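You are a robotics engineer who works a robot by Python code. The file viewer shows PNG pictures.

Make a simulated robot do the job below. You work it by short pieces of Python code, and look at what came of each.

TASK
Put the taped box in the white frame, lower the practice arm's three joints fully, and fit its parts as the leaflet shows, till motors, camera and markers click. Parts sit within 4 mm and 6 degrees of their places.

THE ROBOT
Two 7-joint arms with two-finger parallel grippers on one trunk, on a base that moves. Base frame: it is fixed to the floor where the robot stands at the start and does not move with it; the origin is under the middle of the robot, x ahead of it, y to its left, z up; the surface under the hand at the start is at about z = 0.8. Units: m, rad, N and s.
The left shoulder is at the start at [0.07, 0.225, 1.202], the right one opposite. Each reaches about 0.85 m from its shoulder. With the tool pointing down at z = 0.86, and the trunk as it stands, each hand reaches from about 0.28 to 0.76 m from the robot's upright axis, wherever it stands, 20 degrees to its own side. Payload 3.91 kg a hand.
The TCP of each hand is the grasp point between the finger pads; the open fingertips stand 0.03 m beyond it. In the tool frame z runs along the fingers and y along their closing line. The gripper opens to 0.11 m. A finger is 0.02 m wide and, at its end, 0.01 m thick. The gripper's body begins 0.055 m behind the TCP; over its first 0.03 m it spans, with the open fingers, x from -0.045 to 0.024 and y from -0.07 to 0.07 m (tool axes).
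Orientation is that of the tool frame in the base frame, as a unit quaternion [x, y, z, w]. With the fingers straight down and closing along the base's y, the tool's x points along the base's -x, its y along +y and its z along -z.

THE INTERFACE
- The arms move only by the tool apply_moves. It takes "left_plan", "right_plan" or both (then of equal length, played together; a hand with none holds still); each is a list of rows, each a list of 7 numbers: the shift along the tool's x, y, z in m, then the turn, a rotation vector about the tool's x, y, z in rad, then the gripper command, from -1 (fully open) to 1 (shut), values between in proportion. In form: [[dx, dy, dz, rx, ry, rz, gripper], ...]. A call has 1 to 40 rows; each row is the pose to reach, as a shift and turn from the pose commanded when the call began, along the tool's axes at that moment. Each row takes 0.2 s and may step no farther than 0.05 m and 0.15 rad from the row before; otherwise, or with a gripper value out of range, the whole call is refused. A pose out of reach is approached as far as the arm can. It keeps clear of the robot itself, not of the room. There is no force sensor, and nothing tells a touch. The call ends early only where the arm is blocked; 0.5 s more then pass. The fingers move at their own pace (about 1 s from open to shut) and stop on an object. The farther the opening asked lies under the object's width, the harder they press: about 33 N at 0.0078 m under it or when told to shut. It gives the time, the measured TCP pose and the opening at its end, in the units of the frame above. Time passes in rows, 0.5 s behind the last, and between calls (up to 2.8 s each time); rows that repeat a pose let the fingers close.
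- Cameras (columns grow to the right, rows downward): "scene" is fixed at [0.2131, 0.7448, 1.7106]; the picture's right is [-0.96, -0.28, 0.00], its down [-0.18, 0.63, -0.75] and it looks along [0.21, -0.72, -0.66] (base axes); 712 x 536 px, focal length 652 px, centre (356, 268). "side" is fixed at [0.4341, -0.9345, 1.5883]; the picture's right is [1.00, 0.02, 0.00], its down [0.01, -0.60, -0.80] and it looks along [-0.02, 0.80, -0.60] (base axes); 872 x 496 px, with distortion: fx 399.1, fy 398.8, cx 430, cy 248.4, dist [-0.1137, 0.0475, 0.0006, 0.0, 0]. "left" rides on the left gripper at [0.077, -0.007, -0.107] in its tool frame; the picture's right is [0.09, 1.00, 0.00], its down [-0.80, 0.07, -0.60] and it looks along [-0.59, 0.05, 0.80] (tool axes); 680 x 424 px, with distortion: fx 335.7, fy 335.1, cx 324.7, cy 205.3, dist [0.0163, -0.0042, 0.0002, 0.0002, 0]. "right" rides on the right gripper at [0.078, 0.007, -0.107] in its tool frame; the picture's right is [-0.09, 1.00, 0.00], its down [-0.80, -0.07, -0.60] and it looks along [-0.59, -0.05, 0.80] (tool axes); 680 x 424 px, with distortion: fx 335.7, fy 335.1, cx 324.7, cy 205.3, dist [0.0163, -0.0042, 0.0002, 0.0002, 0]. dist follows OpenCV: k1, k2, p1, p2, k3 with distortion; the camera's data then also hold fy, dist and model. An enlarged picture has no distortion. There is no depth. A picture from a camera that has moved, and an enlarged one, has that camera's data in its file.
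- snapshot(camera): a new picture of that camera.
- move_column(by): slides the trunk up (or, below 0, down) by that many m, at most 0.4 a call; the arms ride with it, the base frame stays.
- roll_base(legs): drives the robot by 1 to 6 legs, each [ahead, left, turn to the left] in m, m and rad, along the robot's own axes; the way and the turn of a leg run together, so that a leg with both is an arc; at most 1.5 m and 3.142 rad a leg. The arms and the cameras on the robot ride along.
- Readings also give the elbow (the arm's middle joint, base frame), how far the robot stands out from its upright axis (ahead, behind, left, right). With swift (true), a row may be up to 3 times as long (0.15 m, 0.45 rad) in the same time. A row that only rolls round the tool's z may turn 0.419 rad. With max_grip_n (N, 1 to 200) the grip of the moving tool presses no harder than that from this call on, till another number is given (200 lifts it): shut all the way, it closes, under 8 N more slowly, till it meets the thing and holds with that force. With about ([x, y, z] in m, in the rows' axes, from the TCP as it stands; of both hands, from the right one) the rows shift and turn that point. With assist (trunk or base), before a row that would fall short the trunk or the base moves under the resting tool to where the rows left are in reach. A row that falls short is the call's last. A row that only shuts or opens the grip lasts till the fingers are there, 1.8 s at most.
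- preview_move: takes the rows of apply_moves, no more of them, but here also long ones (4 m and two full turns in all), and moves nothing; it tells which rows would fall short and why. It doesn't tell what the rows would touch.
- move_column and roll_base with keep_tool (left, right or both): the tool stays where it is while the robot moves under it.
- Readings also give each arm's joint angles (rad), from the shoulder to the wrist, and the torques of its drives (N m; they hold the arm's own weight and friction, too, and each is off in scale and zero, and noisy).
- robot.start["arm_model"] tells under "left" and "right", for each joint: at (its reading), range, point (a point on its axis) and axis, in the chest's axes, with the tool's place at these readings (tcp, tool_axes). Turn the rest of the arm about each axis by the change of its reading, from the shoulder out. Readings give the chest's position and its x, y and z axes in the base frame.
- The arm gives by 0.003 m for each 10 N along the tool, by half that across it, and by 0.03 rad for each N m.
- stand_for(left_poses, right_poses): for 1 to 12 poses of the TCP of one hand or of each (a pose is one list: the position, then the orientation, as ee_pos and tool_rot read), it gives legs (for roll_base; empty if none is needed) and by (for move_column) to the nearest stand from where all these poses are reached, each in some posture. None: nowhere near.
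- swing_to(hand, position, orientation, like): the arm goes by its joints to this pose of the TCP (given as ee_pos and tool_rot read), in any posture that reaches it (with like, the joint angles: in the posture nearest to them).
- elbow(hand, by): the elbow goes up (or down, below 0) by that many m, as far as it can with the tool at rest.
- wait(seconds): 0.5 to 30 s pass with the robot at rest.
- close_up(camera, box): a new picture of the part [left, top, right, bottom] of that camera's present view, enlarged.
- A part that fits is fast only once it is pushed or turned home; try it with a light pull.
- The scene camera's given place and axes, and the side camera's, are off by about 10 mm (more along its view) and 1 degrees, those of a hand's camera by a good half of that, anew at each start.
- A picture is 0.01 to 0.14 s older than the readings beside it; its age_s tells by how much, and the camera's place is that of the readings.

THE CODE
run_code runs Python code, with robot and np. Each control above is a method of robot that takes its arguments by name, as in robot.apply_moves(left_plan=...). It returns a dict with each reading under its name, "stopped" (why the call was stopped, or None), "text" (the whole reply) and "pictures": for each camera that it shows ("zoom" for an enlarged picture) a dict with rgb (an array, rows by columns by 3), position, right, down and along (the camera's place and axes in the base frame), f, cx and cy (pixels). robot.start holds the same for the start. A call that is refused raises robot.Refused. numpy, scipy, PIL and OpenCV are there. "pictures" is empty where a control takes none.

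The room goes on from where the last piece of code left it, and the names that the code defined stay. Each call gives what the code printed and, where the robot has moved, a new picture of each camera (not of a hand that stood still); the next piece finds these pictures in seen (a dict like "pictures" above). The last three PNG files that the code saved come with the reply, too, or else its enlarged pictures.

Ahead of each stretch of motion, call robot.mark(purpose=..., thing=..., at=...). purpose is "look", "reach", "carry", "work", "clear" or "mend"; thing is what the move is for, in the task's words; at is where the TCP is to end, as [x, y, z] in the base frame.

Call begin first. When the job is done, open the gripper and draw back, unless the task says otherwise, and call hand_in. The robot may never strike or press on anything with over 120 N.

Request:
begin()

```text
The code runs in /workdir/runs/start0.
clock: 0.0
left_ee_pos: [0.3052, -0.0433, 1.2665]
left_tool_rot: [0.0, 1.0, 0.001, 0.0]
left_grip_width: 0.1101
left_joint angles: [2.962, 0.117, -1.939, 1.754, -0.995, 1.319, -2.925]
left_joint torques: [6.21, 5.44, 1.95, -7.96, 0.02, -0.01, 0.0]
left_elbow: [0.1304, 0.2438, 1.4955]
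right_ee_pos: [0.3227, -0.3966, 1.1745]
right_tool_rot: [0.0, 1.0, 0.001, -0.001]
right_grip_width: 0.1101
right_joint angles: [0.302, 2.396, 0.017, 2.075, -1.463, 0.869, 2.0]
right_joint torques: [3.29, 11.11, 7.58, -6.3, -0.07, -0.09, 0.05]
right_elbow: [0.0276, -0.4303, 1.4176]
trunk travel left (down, up): [-0.697, 0.243]
robot x, y, heading: [0.0022, 0.0008, 0.001]
stands out: [0.372, 0.265, 0.302, 0.508]
chest position: [0.0028, -0.0031, 1.2031]
chest axes: [[1.0, 0.0, -0.0021], [0.0, 1.0, 0.0017], [0.0021, -0.0017, 1.0]]
at 0 s; pictures: scene, right, left, side
```

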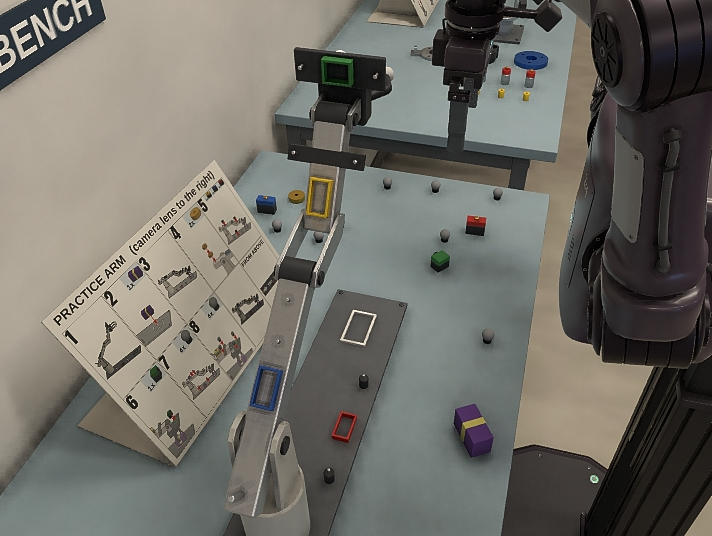

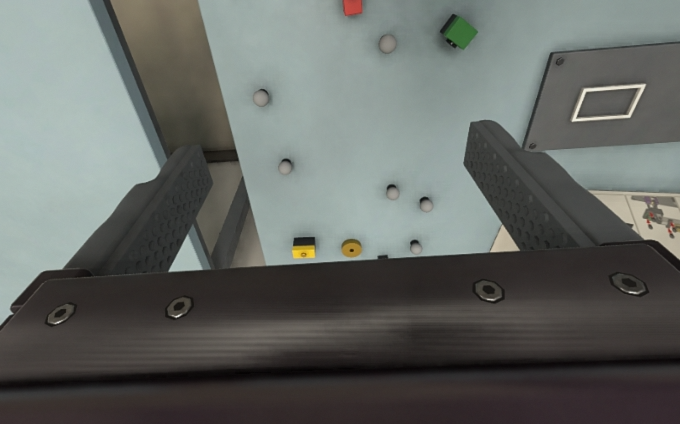

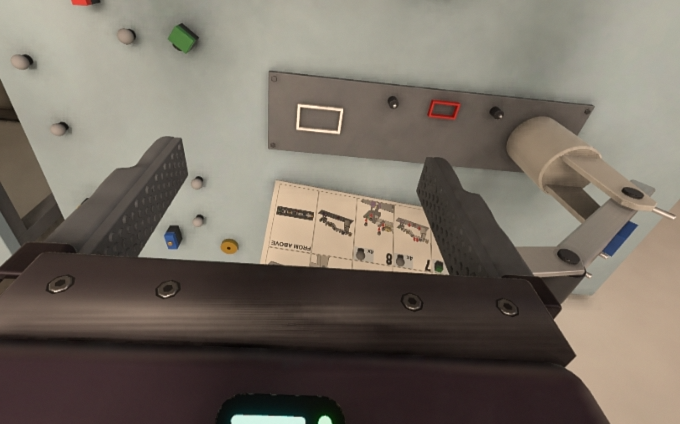

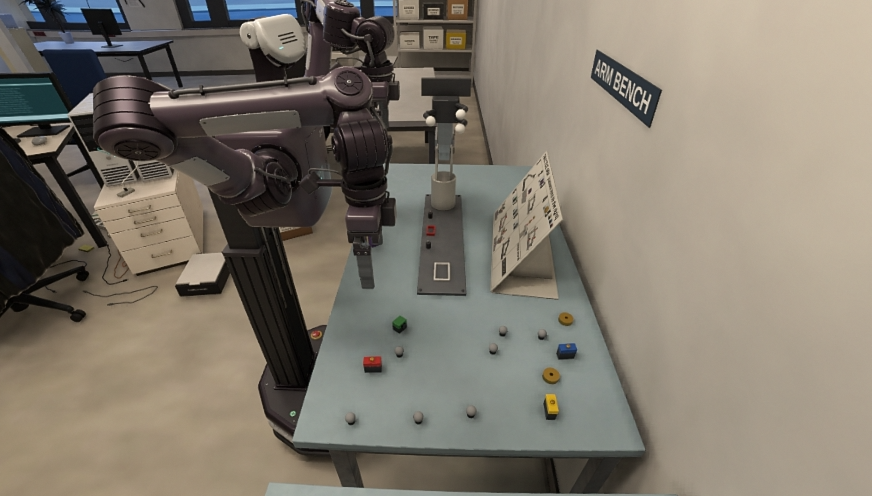

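```python
import os, cv2
from PIL import Image
print(robot.start.keys())
print(robot.start['arm_model'])
for k,v in robot.start['pictures'].items():
    print(k,{a:b for a,b in v.items() if a!='rgb'})
def save(p,name):
    Image.fromarray(p['rgb'] if isinstance(p,dict) else p).save(name)
r=robot.close_up(camera='scene',box=[30,150,300,480])
print(r['text'])
z=r['pictures']['zoom']; print(z['rgb'].shape)
save(z,'leaf.png')
```

```text
dict_keys(['stopped', 'text', 'clock', 'left_ee_pos', 'left_tool_rot', 'left_grip_width', 'left_joint angles', 'left_joint torques', 'left_elbow', 'right_ee_pos', 'right_tool_rot', 'right_grip_width', 'right_joint angles', 'right_joint torques', 'right_elbow', 'trunk travel left (down, up)', 'robot x, y, heading', 'stands out', 'chest position', 'chest axes', 'pictures', 'arm_model'])
{'left': {'at': [2.96217, 0.11729, -1.93854, 1.75336, -0.99466, 1.31895, -2.92447], 'range': [[-1.15192, 2.96706], [-0.40143, 2.56563], [-2.56563, 2.56563], [0.03491, 2.51327], [-1.46608, 1.46608], [-2.00713, 2.00713], [-3.00197, 3.00197]], 'point': [[0.0674, 0.1571, 0.0001], [0.0674, 0.2271, -0.0001], [0.0832, 0.2378, 0.0879], [0.1275, 0.2442, 0.2941], [0.2278, -0.0227, 0.2757], [0.2988, -0.0384, 0.2573], [0.299, -0.0385, 0.2023]], 'axis': [[0.0, -1.0, 0.0017], [-0.9843, 0.0003, 0.1764], [-0.1752, -0.1188, -0.9773], [0.9111, 0.3567, -0.2067], [-0.24, 0.0514, -0.9694], [0.2153, 0.9765, -0.0015], [-0.0034, 0.0023, 1.0]], 'slides': [False, False, False, False, False, False, False], 'tcp': [0.2994, -0.0388, 0.0673], 'tool_axes': [[-1.0, -0.0002, -0.0034], [-0.0002, 1.0, -0.0023], [0.0034, -0.0023, -1.0]]}, 'right': {'at': [0.30142, 2.39704, 0.0178, 2.07467, -1.46224, 0.86848, 2.00102], 'range': [[-1.15192, 2.96706], [-0.40143, 2.56563], [-2.56563, 2.56563], [0.03491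, 2.51327], [-1.46608, 1.46608], [-2.00713, 2.00713], [-3.00197, 3.00197]], 'point': [[0.0674, -0.1529, 0.0006], [0.0674, -0.2229, 0.0007], [0.0476, -0.2838, 0.064], [0.0205, -0.4256, 0.2178], [0.2933, -0.3408, 0.2139], [0.3173, -0.3929, 0.1656], [0.3175, -0.3931, 0.1106]], 'axis': [[0.0, -1.0, 0.0017], [-0.9543, -0.0005, -0.299], [-0.2199, -0.6764, 0.7029], [-0.2196, 0.7364, 0.6399], [0.2664, -0.5857, 0.7655], [0.9092, 0.4164, 0.0022], [0.0034, -0.0021, -1.0]], 'slides': [False, False, False, False, False, False, False], 'tcp': [0.3179, -0.3933, -0.0244], 'tool_axes': [[-1.0, 0.0007, -0.0034], [0.0007, 1.0, -0.0021], [0.0034, -0.0021, -1.0]]}}
scene {'position': array([0.2131, 0.7448, 1.7106]), 'right': array([-0.9604, -0.2787,  0.    ]), 'down': array([-0.1839,  0.6336, -0.7515]), 'along': array([ 0.2094, -0.7217, -0.6598]), 'f': 651.9, 'cx': 356.0, 'cy': 268.0, 'age_s': 0.091}
right {'position': array([ 0.2455, -0.3899,  1.2802]), 'right': array([8.720e-02, 9.962e-01, 9.000e-04]), 'down': array([ 0.8013, -0.0707,  0.5941]), 'along': array([ 0.5919, -0.0511, -0.8043]), 'f': 335.7, 'cx': 324.7, 'cy': 205.3, 'fy': 335.1, 'dist': array([ 0.0163, -0.0042,  0.0002,  0.0002,  0.    ]), 'model': 'radial', 'age_s': 0.089}
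left {'position': array([ 0.2278, -0.0515,  1.3729]), 'right': array([-8.800e-02,  9.961e-01,  3.000e-04]), 'down': array([0.8013, 0.0706, 0.594 ]), 'along': array([ 0.5916,  0.0525, -0.8045]), 'f': 335.7, 'cx': 324.7, 'cy': 205.3, 'fy': 335.1, 'dist': array([ 0.0163, -0.0042,  0.0002,  0.0002,  0.    ]), 'model': 'radial', 'age_s': 0.109}
side {'position': array([ 0.4341, -0.9345,  1.5883]), 'right': array([0.9998, 0.0207, 0.    ]), 'down': array([ 0.0124, -0.5973, -0.8019]), 'along': array([-0.0166,  0.8017, -0.5975]), 'f': 399.1, 'cx': 430.0, 'cy': 248.4, 'fy': 398.8, 'dist': array([-0.1137,  0.0475,  0.0006,  0.    ,  0.    ]), 'model': 'radial', 'age_s': 0.112}
1.62 times; it has an f, cx and cy of its own
(536, 712, 3)
at 0 s; pictures: leaf.png
```

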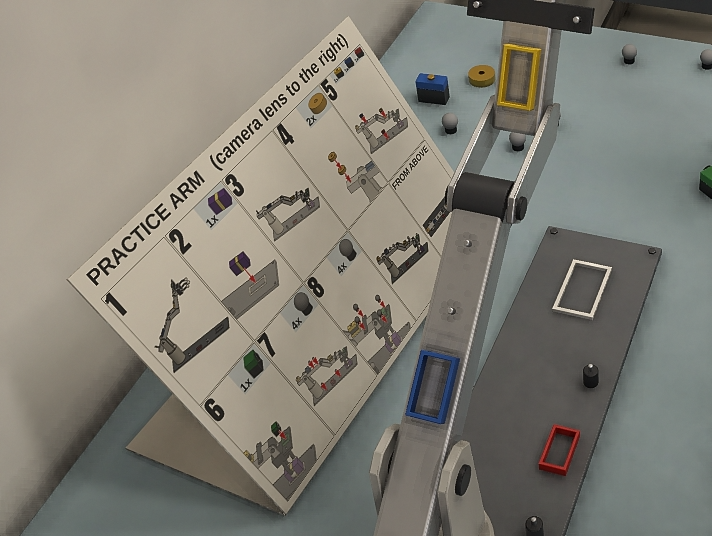

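```python
def zoom(cam,box,name=None):
    r=robot.close_up(camera=cam,box=list(box))
    z=r['pictures']['zoom']
    if name: save(z,name)
    return z
# build mosaic of scene at 6x
def mosaic(cam,box,S=6):
    p=robot.start['pictures'][cam]
    H,W=p['rgb'].shape[:2]
    tw,th=W/S,H/S
    x0,y0,x1,y1=box
    tiles=[]
    y=y0
    while y<y1:
        x=x0
        while x<x1:
            xx=min(x,W-tw); yy=min(y,H-th)
            z=zoom(cam,[int(xx),int(yy),int(xx+tw),int(yy+th)])
            tiles.append(z)
            x+=tw*0.9
        y+=th*0.9
    return tiles
z=zoom('scene',[60,290,179,380]); print({a:b for a,b in z.items() if a!='rgb'})
tiles=mosaic('scene',[35,155,290,470])
print(len(tiles))
```

```text
{'position': array([0.2131, 0.7448, 1.7106]), 'right': array([-0.9604, -0.2787,  0.    ]), 'down': array([-0.1839,  0.6336, -0.7515]), 'along': array([ 0.2094, -0.7217, -0.6598]), 'f': 3882.7, 'cx': 1764.5, 'cy': -131.0, 'age_s': 0.091}
12
at 0 s; pictures: 013_zoom.png, 014_zoom.png, 015_zoom.png
```

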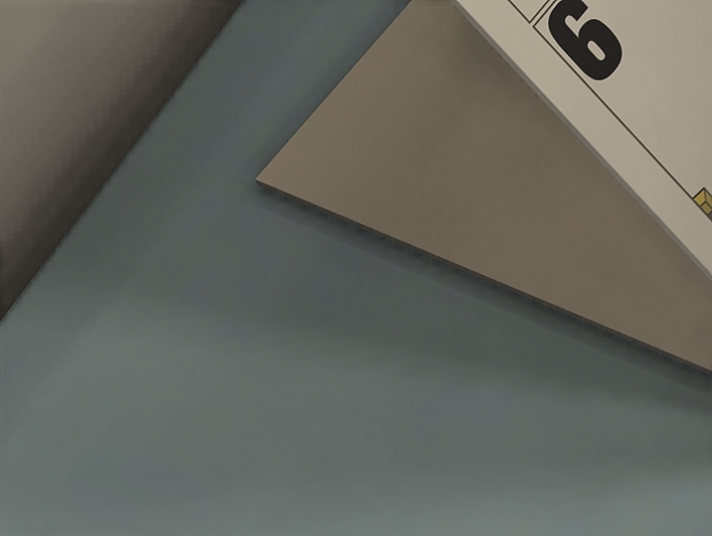

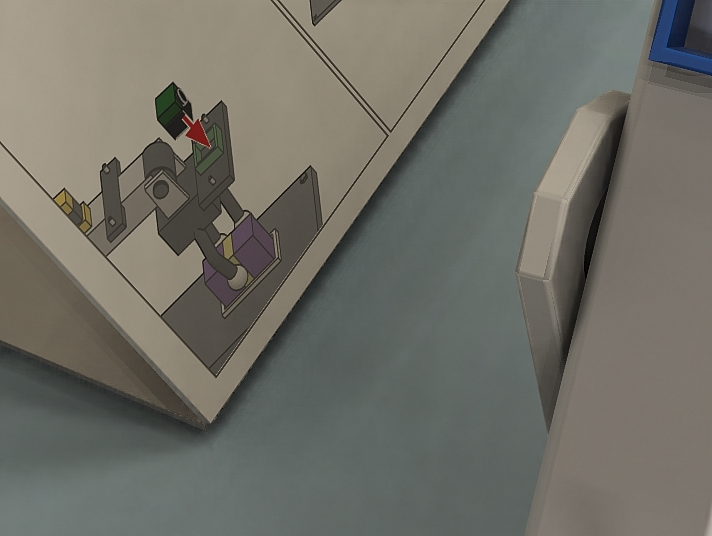

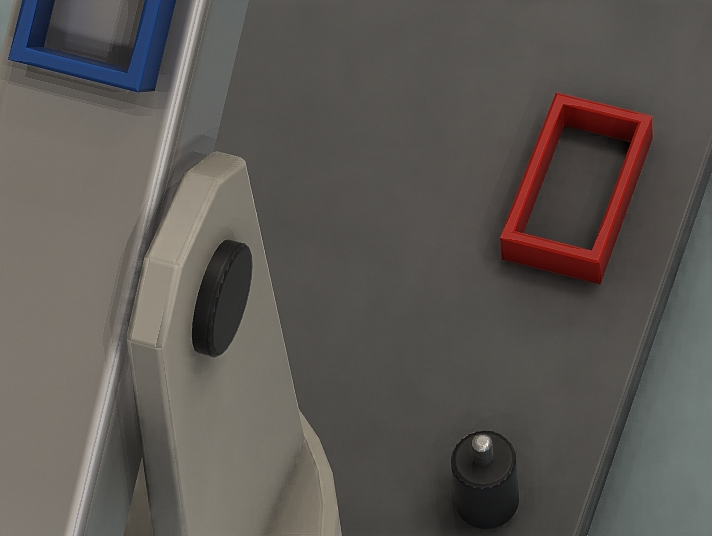

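```python
def stitch(tiles,base,box,S=6):
    x0,y0,x1,y1=box
    out=np.zeros((int((y1-y0)*S),int((x1-x0)*S),3),np.uint8)
    for t in tiles:
        k=t['f']/base['f']
        # zoom pix u -> base pix (u-cx_t)/k+cx
        a=S/k
        M=np.array([[a,0,(base['cx']-t['cx']/k-x0)*S],[0,a,(base['cy']-t['cy']/k-y0)*S]])
        w=cv2.warpAffine(t['rgb'],M,(out.shape[1],out.shape[0]),flags=cv2.INTER_CUBIC)
        m=cv2.warpAffine(np.full(t['rgb'].shape[:2],255,np.uint8),M,(out.shape[1],out.shape[0]))>254
        out[m]=w[m]
    return out
box=[35,155,320,470]
big=stitch(tiles,robot.start['pictures']['scene'],box)
# corners: TL (42,322), TR (215,161), BL (176,465), BR hidden ~ (300,292)?
src=(np.array([[42,322],[215,161],[296,292],[176,465]],np.float32)-np.array([35,155],np.float32))*6
dst=np.array([[0,0],[2000,0],[2000,1400],[0,1400]],np.float32)
Hh=cv2.getPerspectiveTransform(src,dst)
rect=cv2.warpPerspective(big,Hh,(2000,1400),flags=cv2.INTER_CUBIC)
save(rect,'rect.png')
```

```text
at 0 s; pictures: rect.png
```

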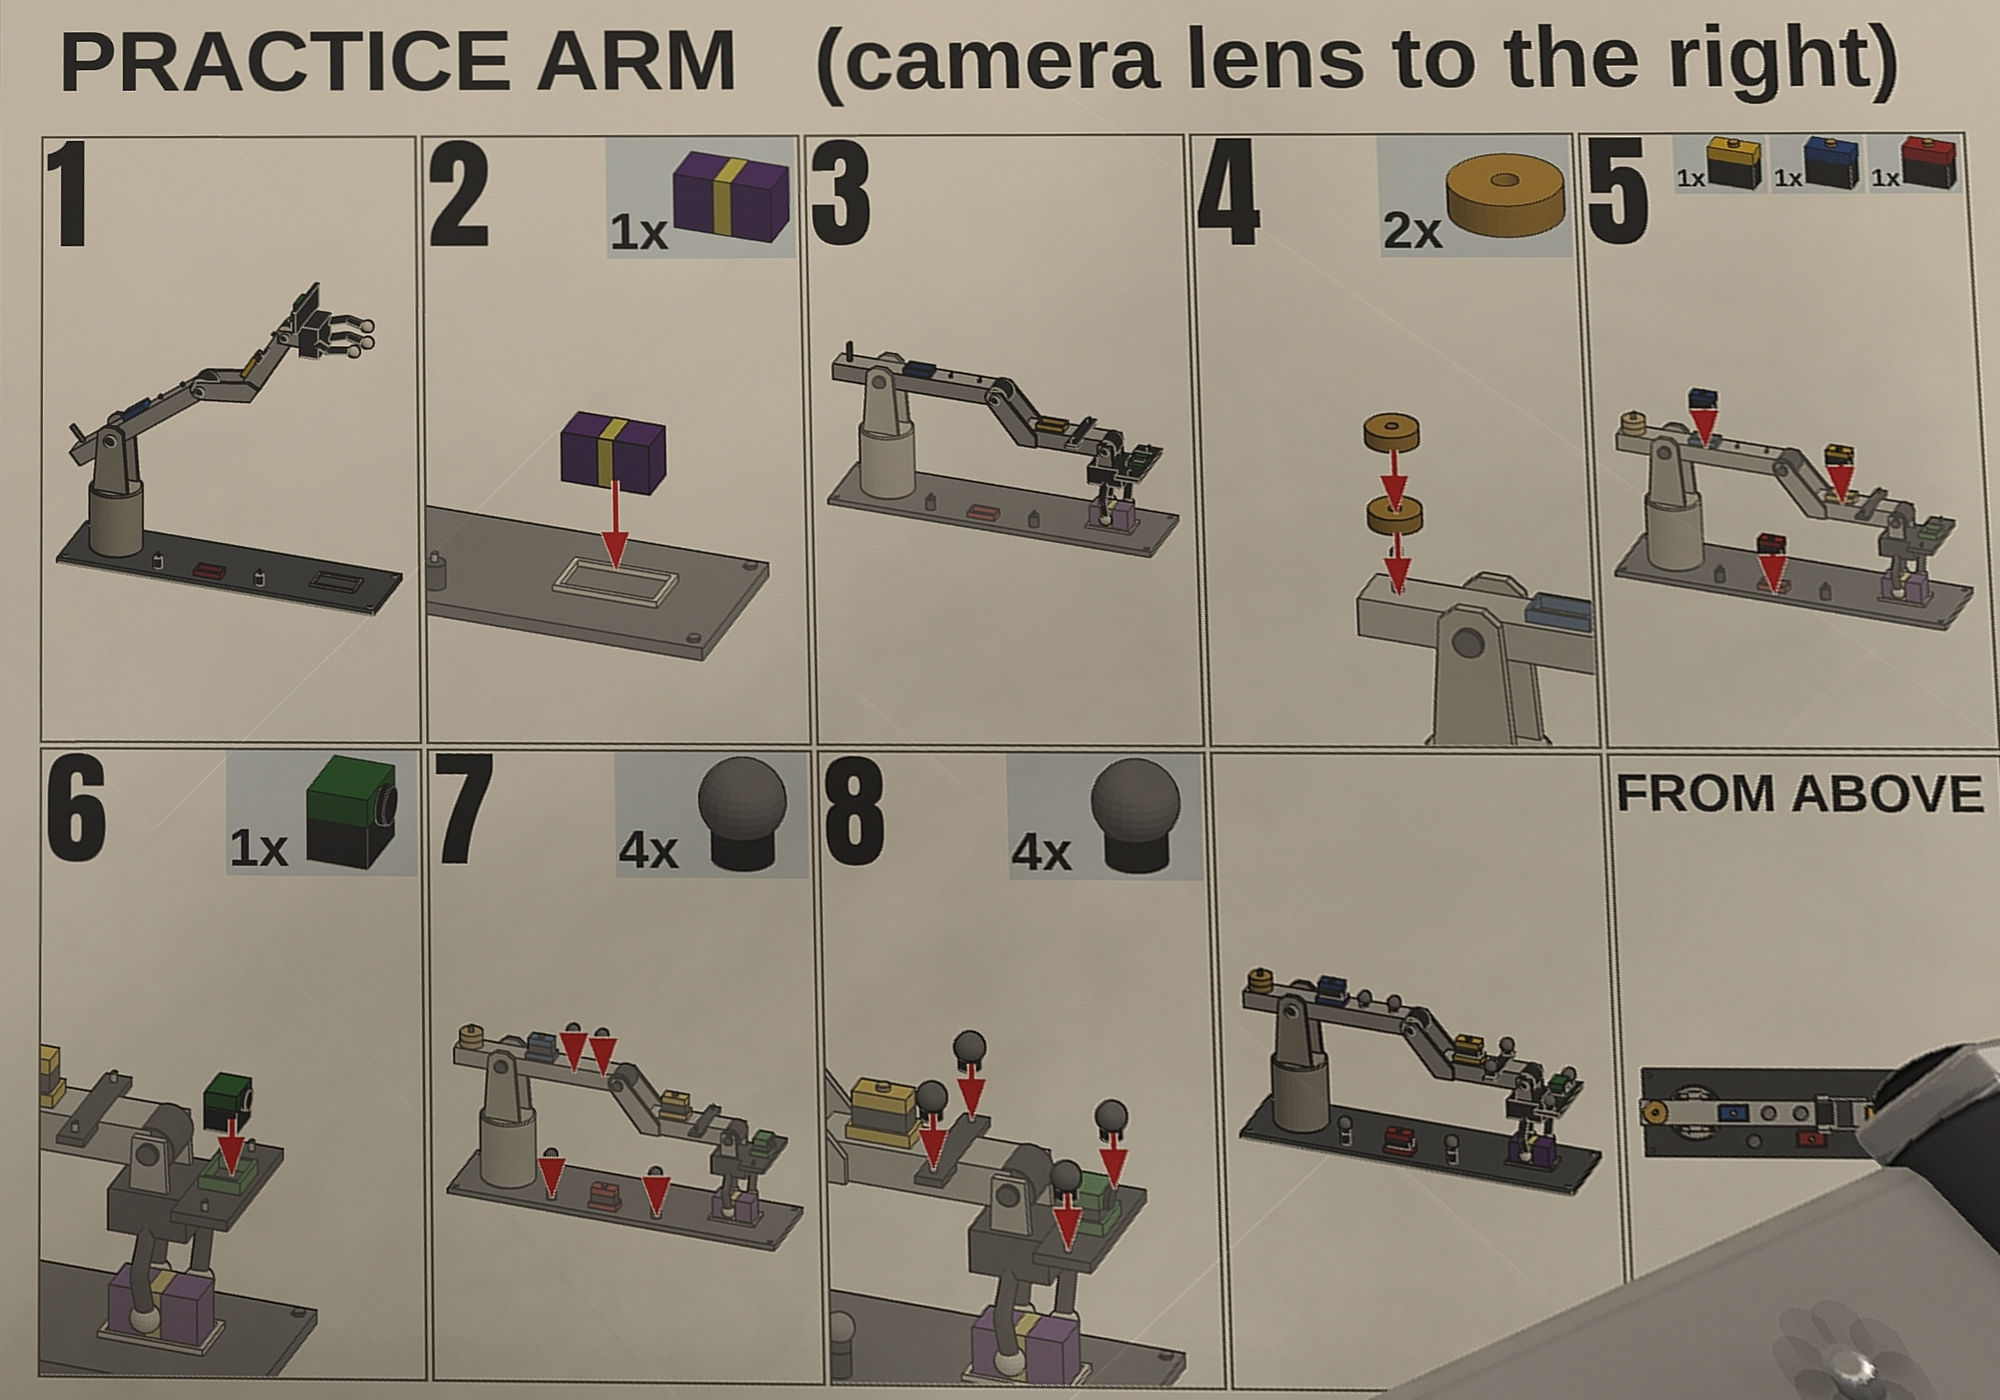

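```python
S0=robot.start['pictures']
def bigview(cam,box,name,S=6,scale=1.0):
    base=S0[cam]
    t=mosaic(cam,box,S)
    b=stitch(t,base,box,S)
    if scale!=1: b=cv2.resize(b,None,fx=scale,fy=scale,interpolation=cv2.INTER_AREA)
    save(b,name); return b
b1=bigview('scene',[220,30,420,300],'a1.png')
b2=bigview('scene',[200,270,420,536],'a2.png')
b3=bigview('scene',[240,160,530,470],'a3.png')
```

```text
at 0 s; pictures: a1.png, a2.png, a3.png
```

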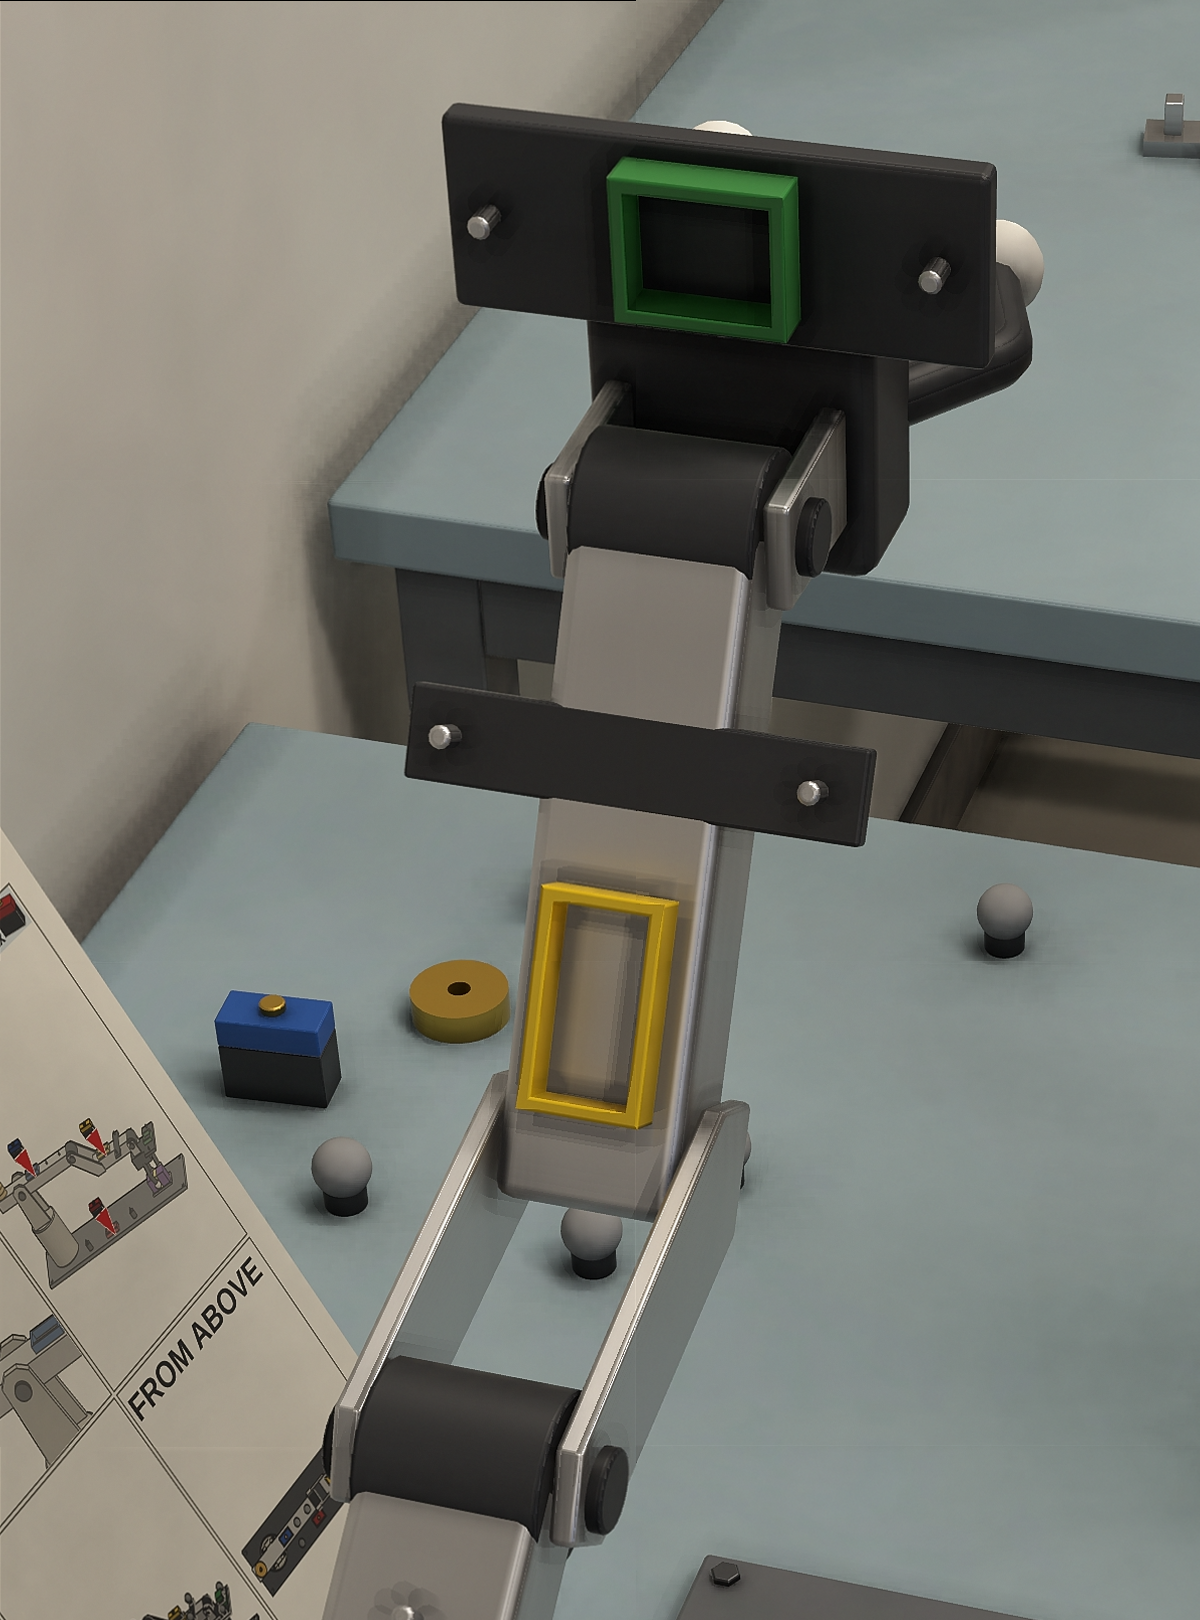

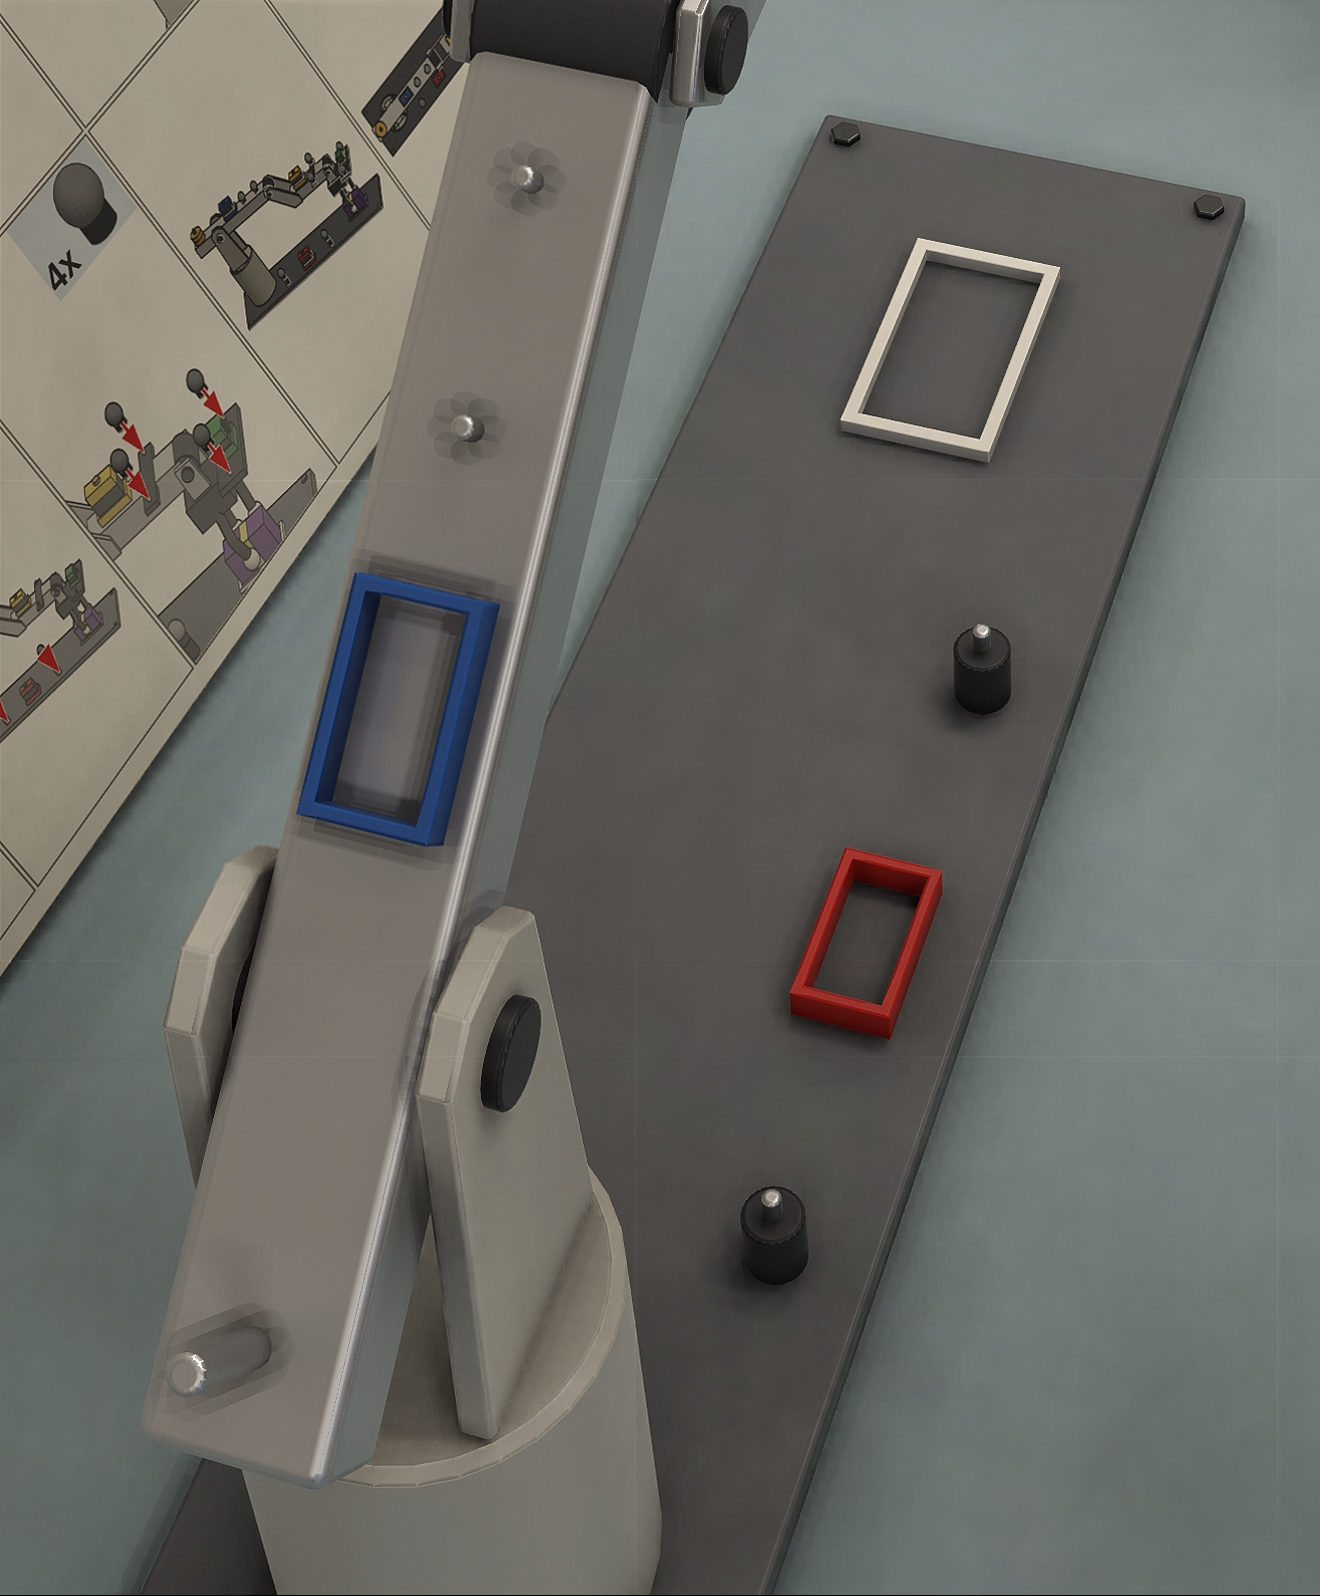

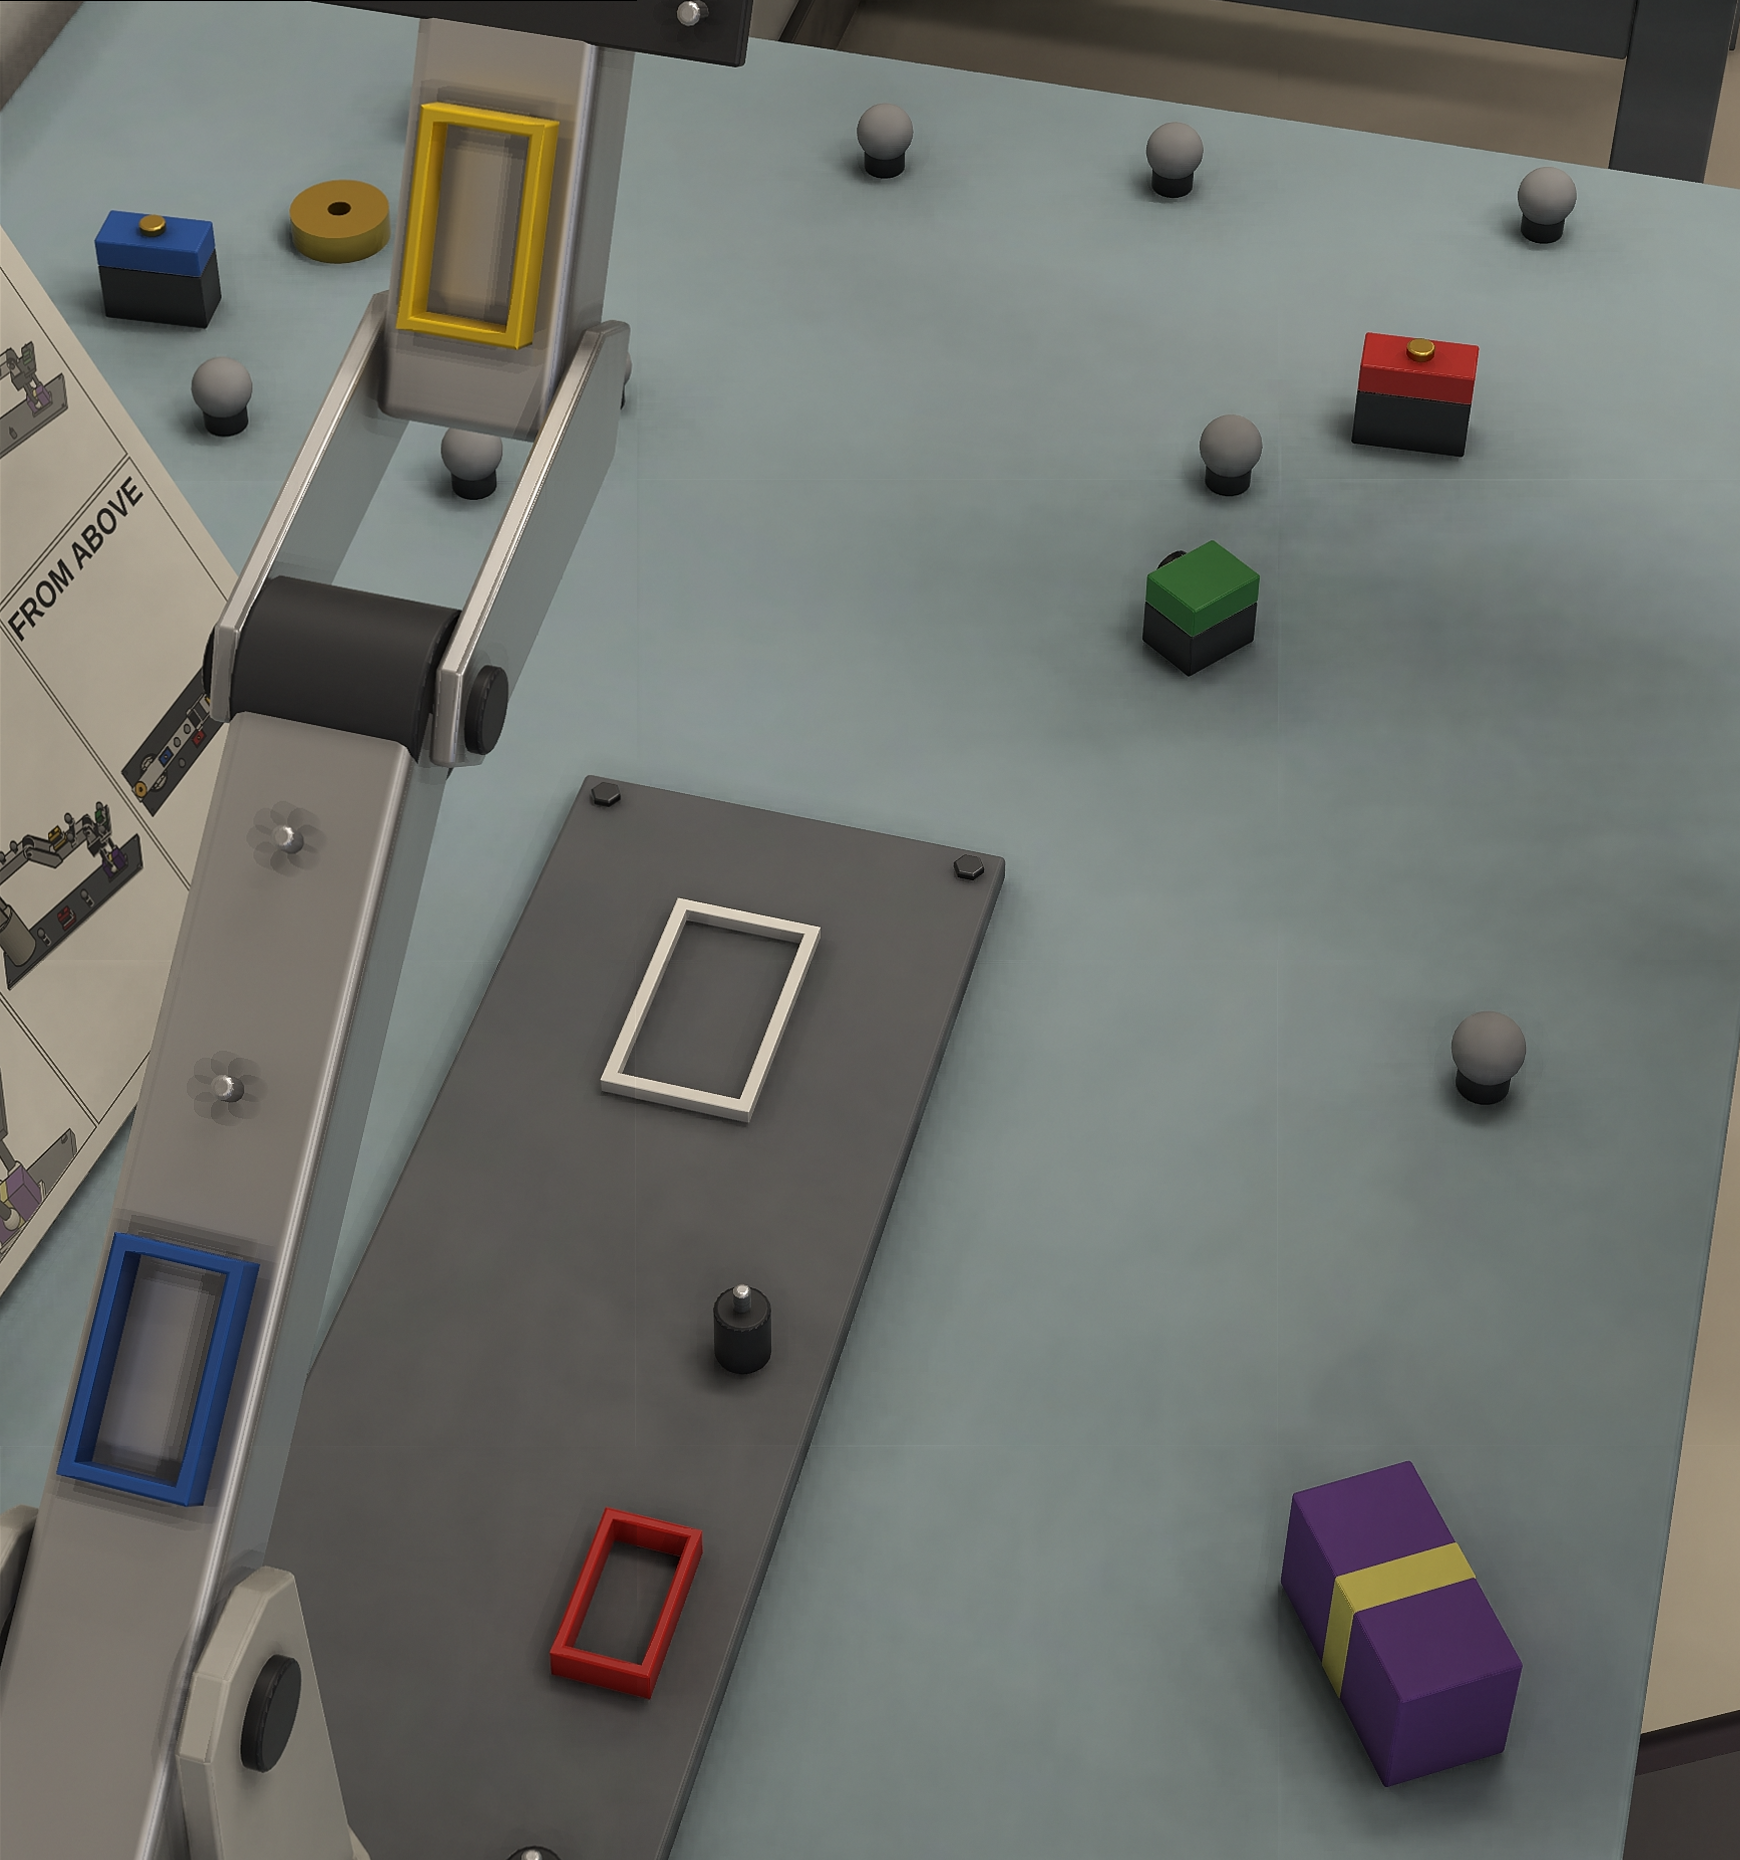

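```python
s1=bigview('side',[400,65,490,305],'a1.png')
s2=bigview('side',[330,300,600,440],'a2.png')
```

```text
at 0 s; pictures: a1.png, a2.png
```

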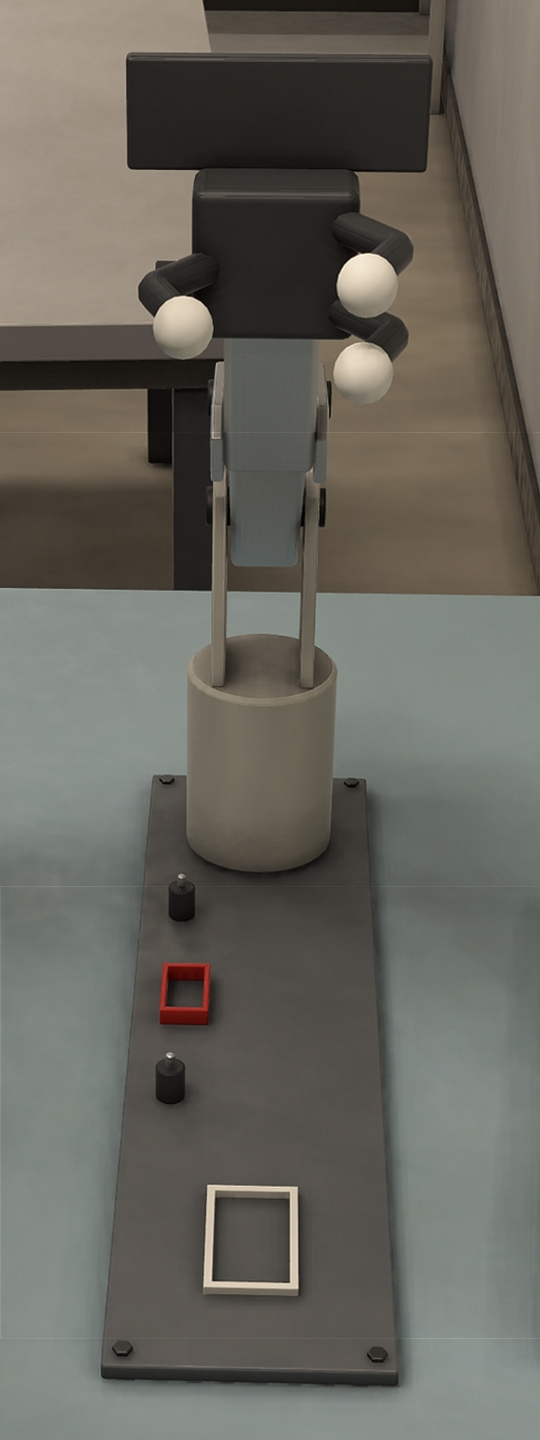

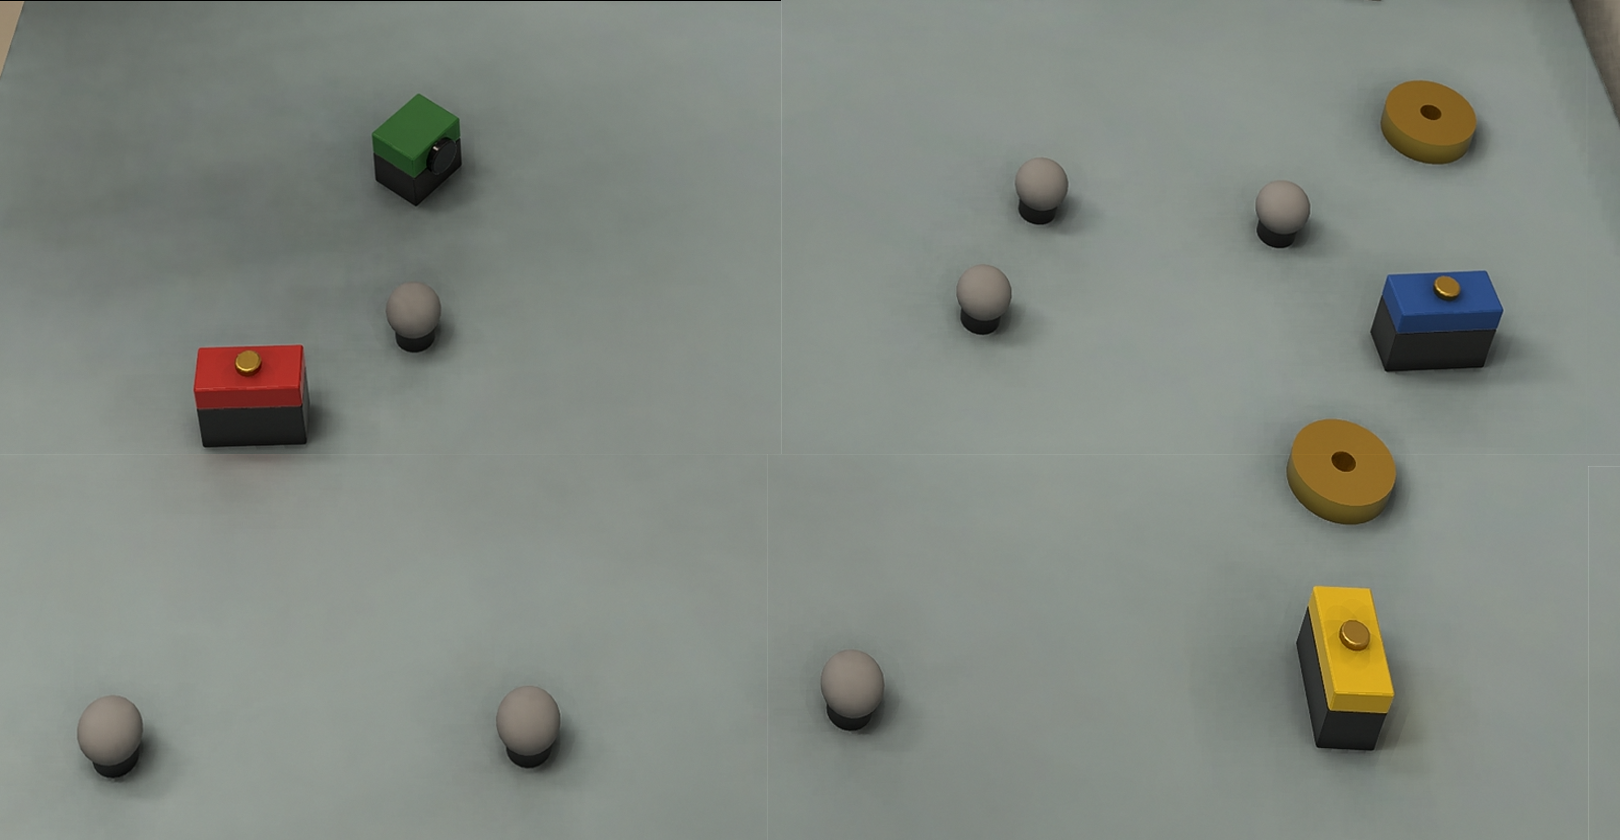

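```python
l1=bigview('left',[0,0,360,270],'a1.png',S=5)
l2=bigview('left',[350,60,680,290],'a2.png',S=5)
r1=bigview('right',[230,0,680,270],'a3.png',S=4)
```

```text
at 0 s; pictures: a1.png, a2.png, a3.png
```

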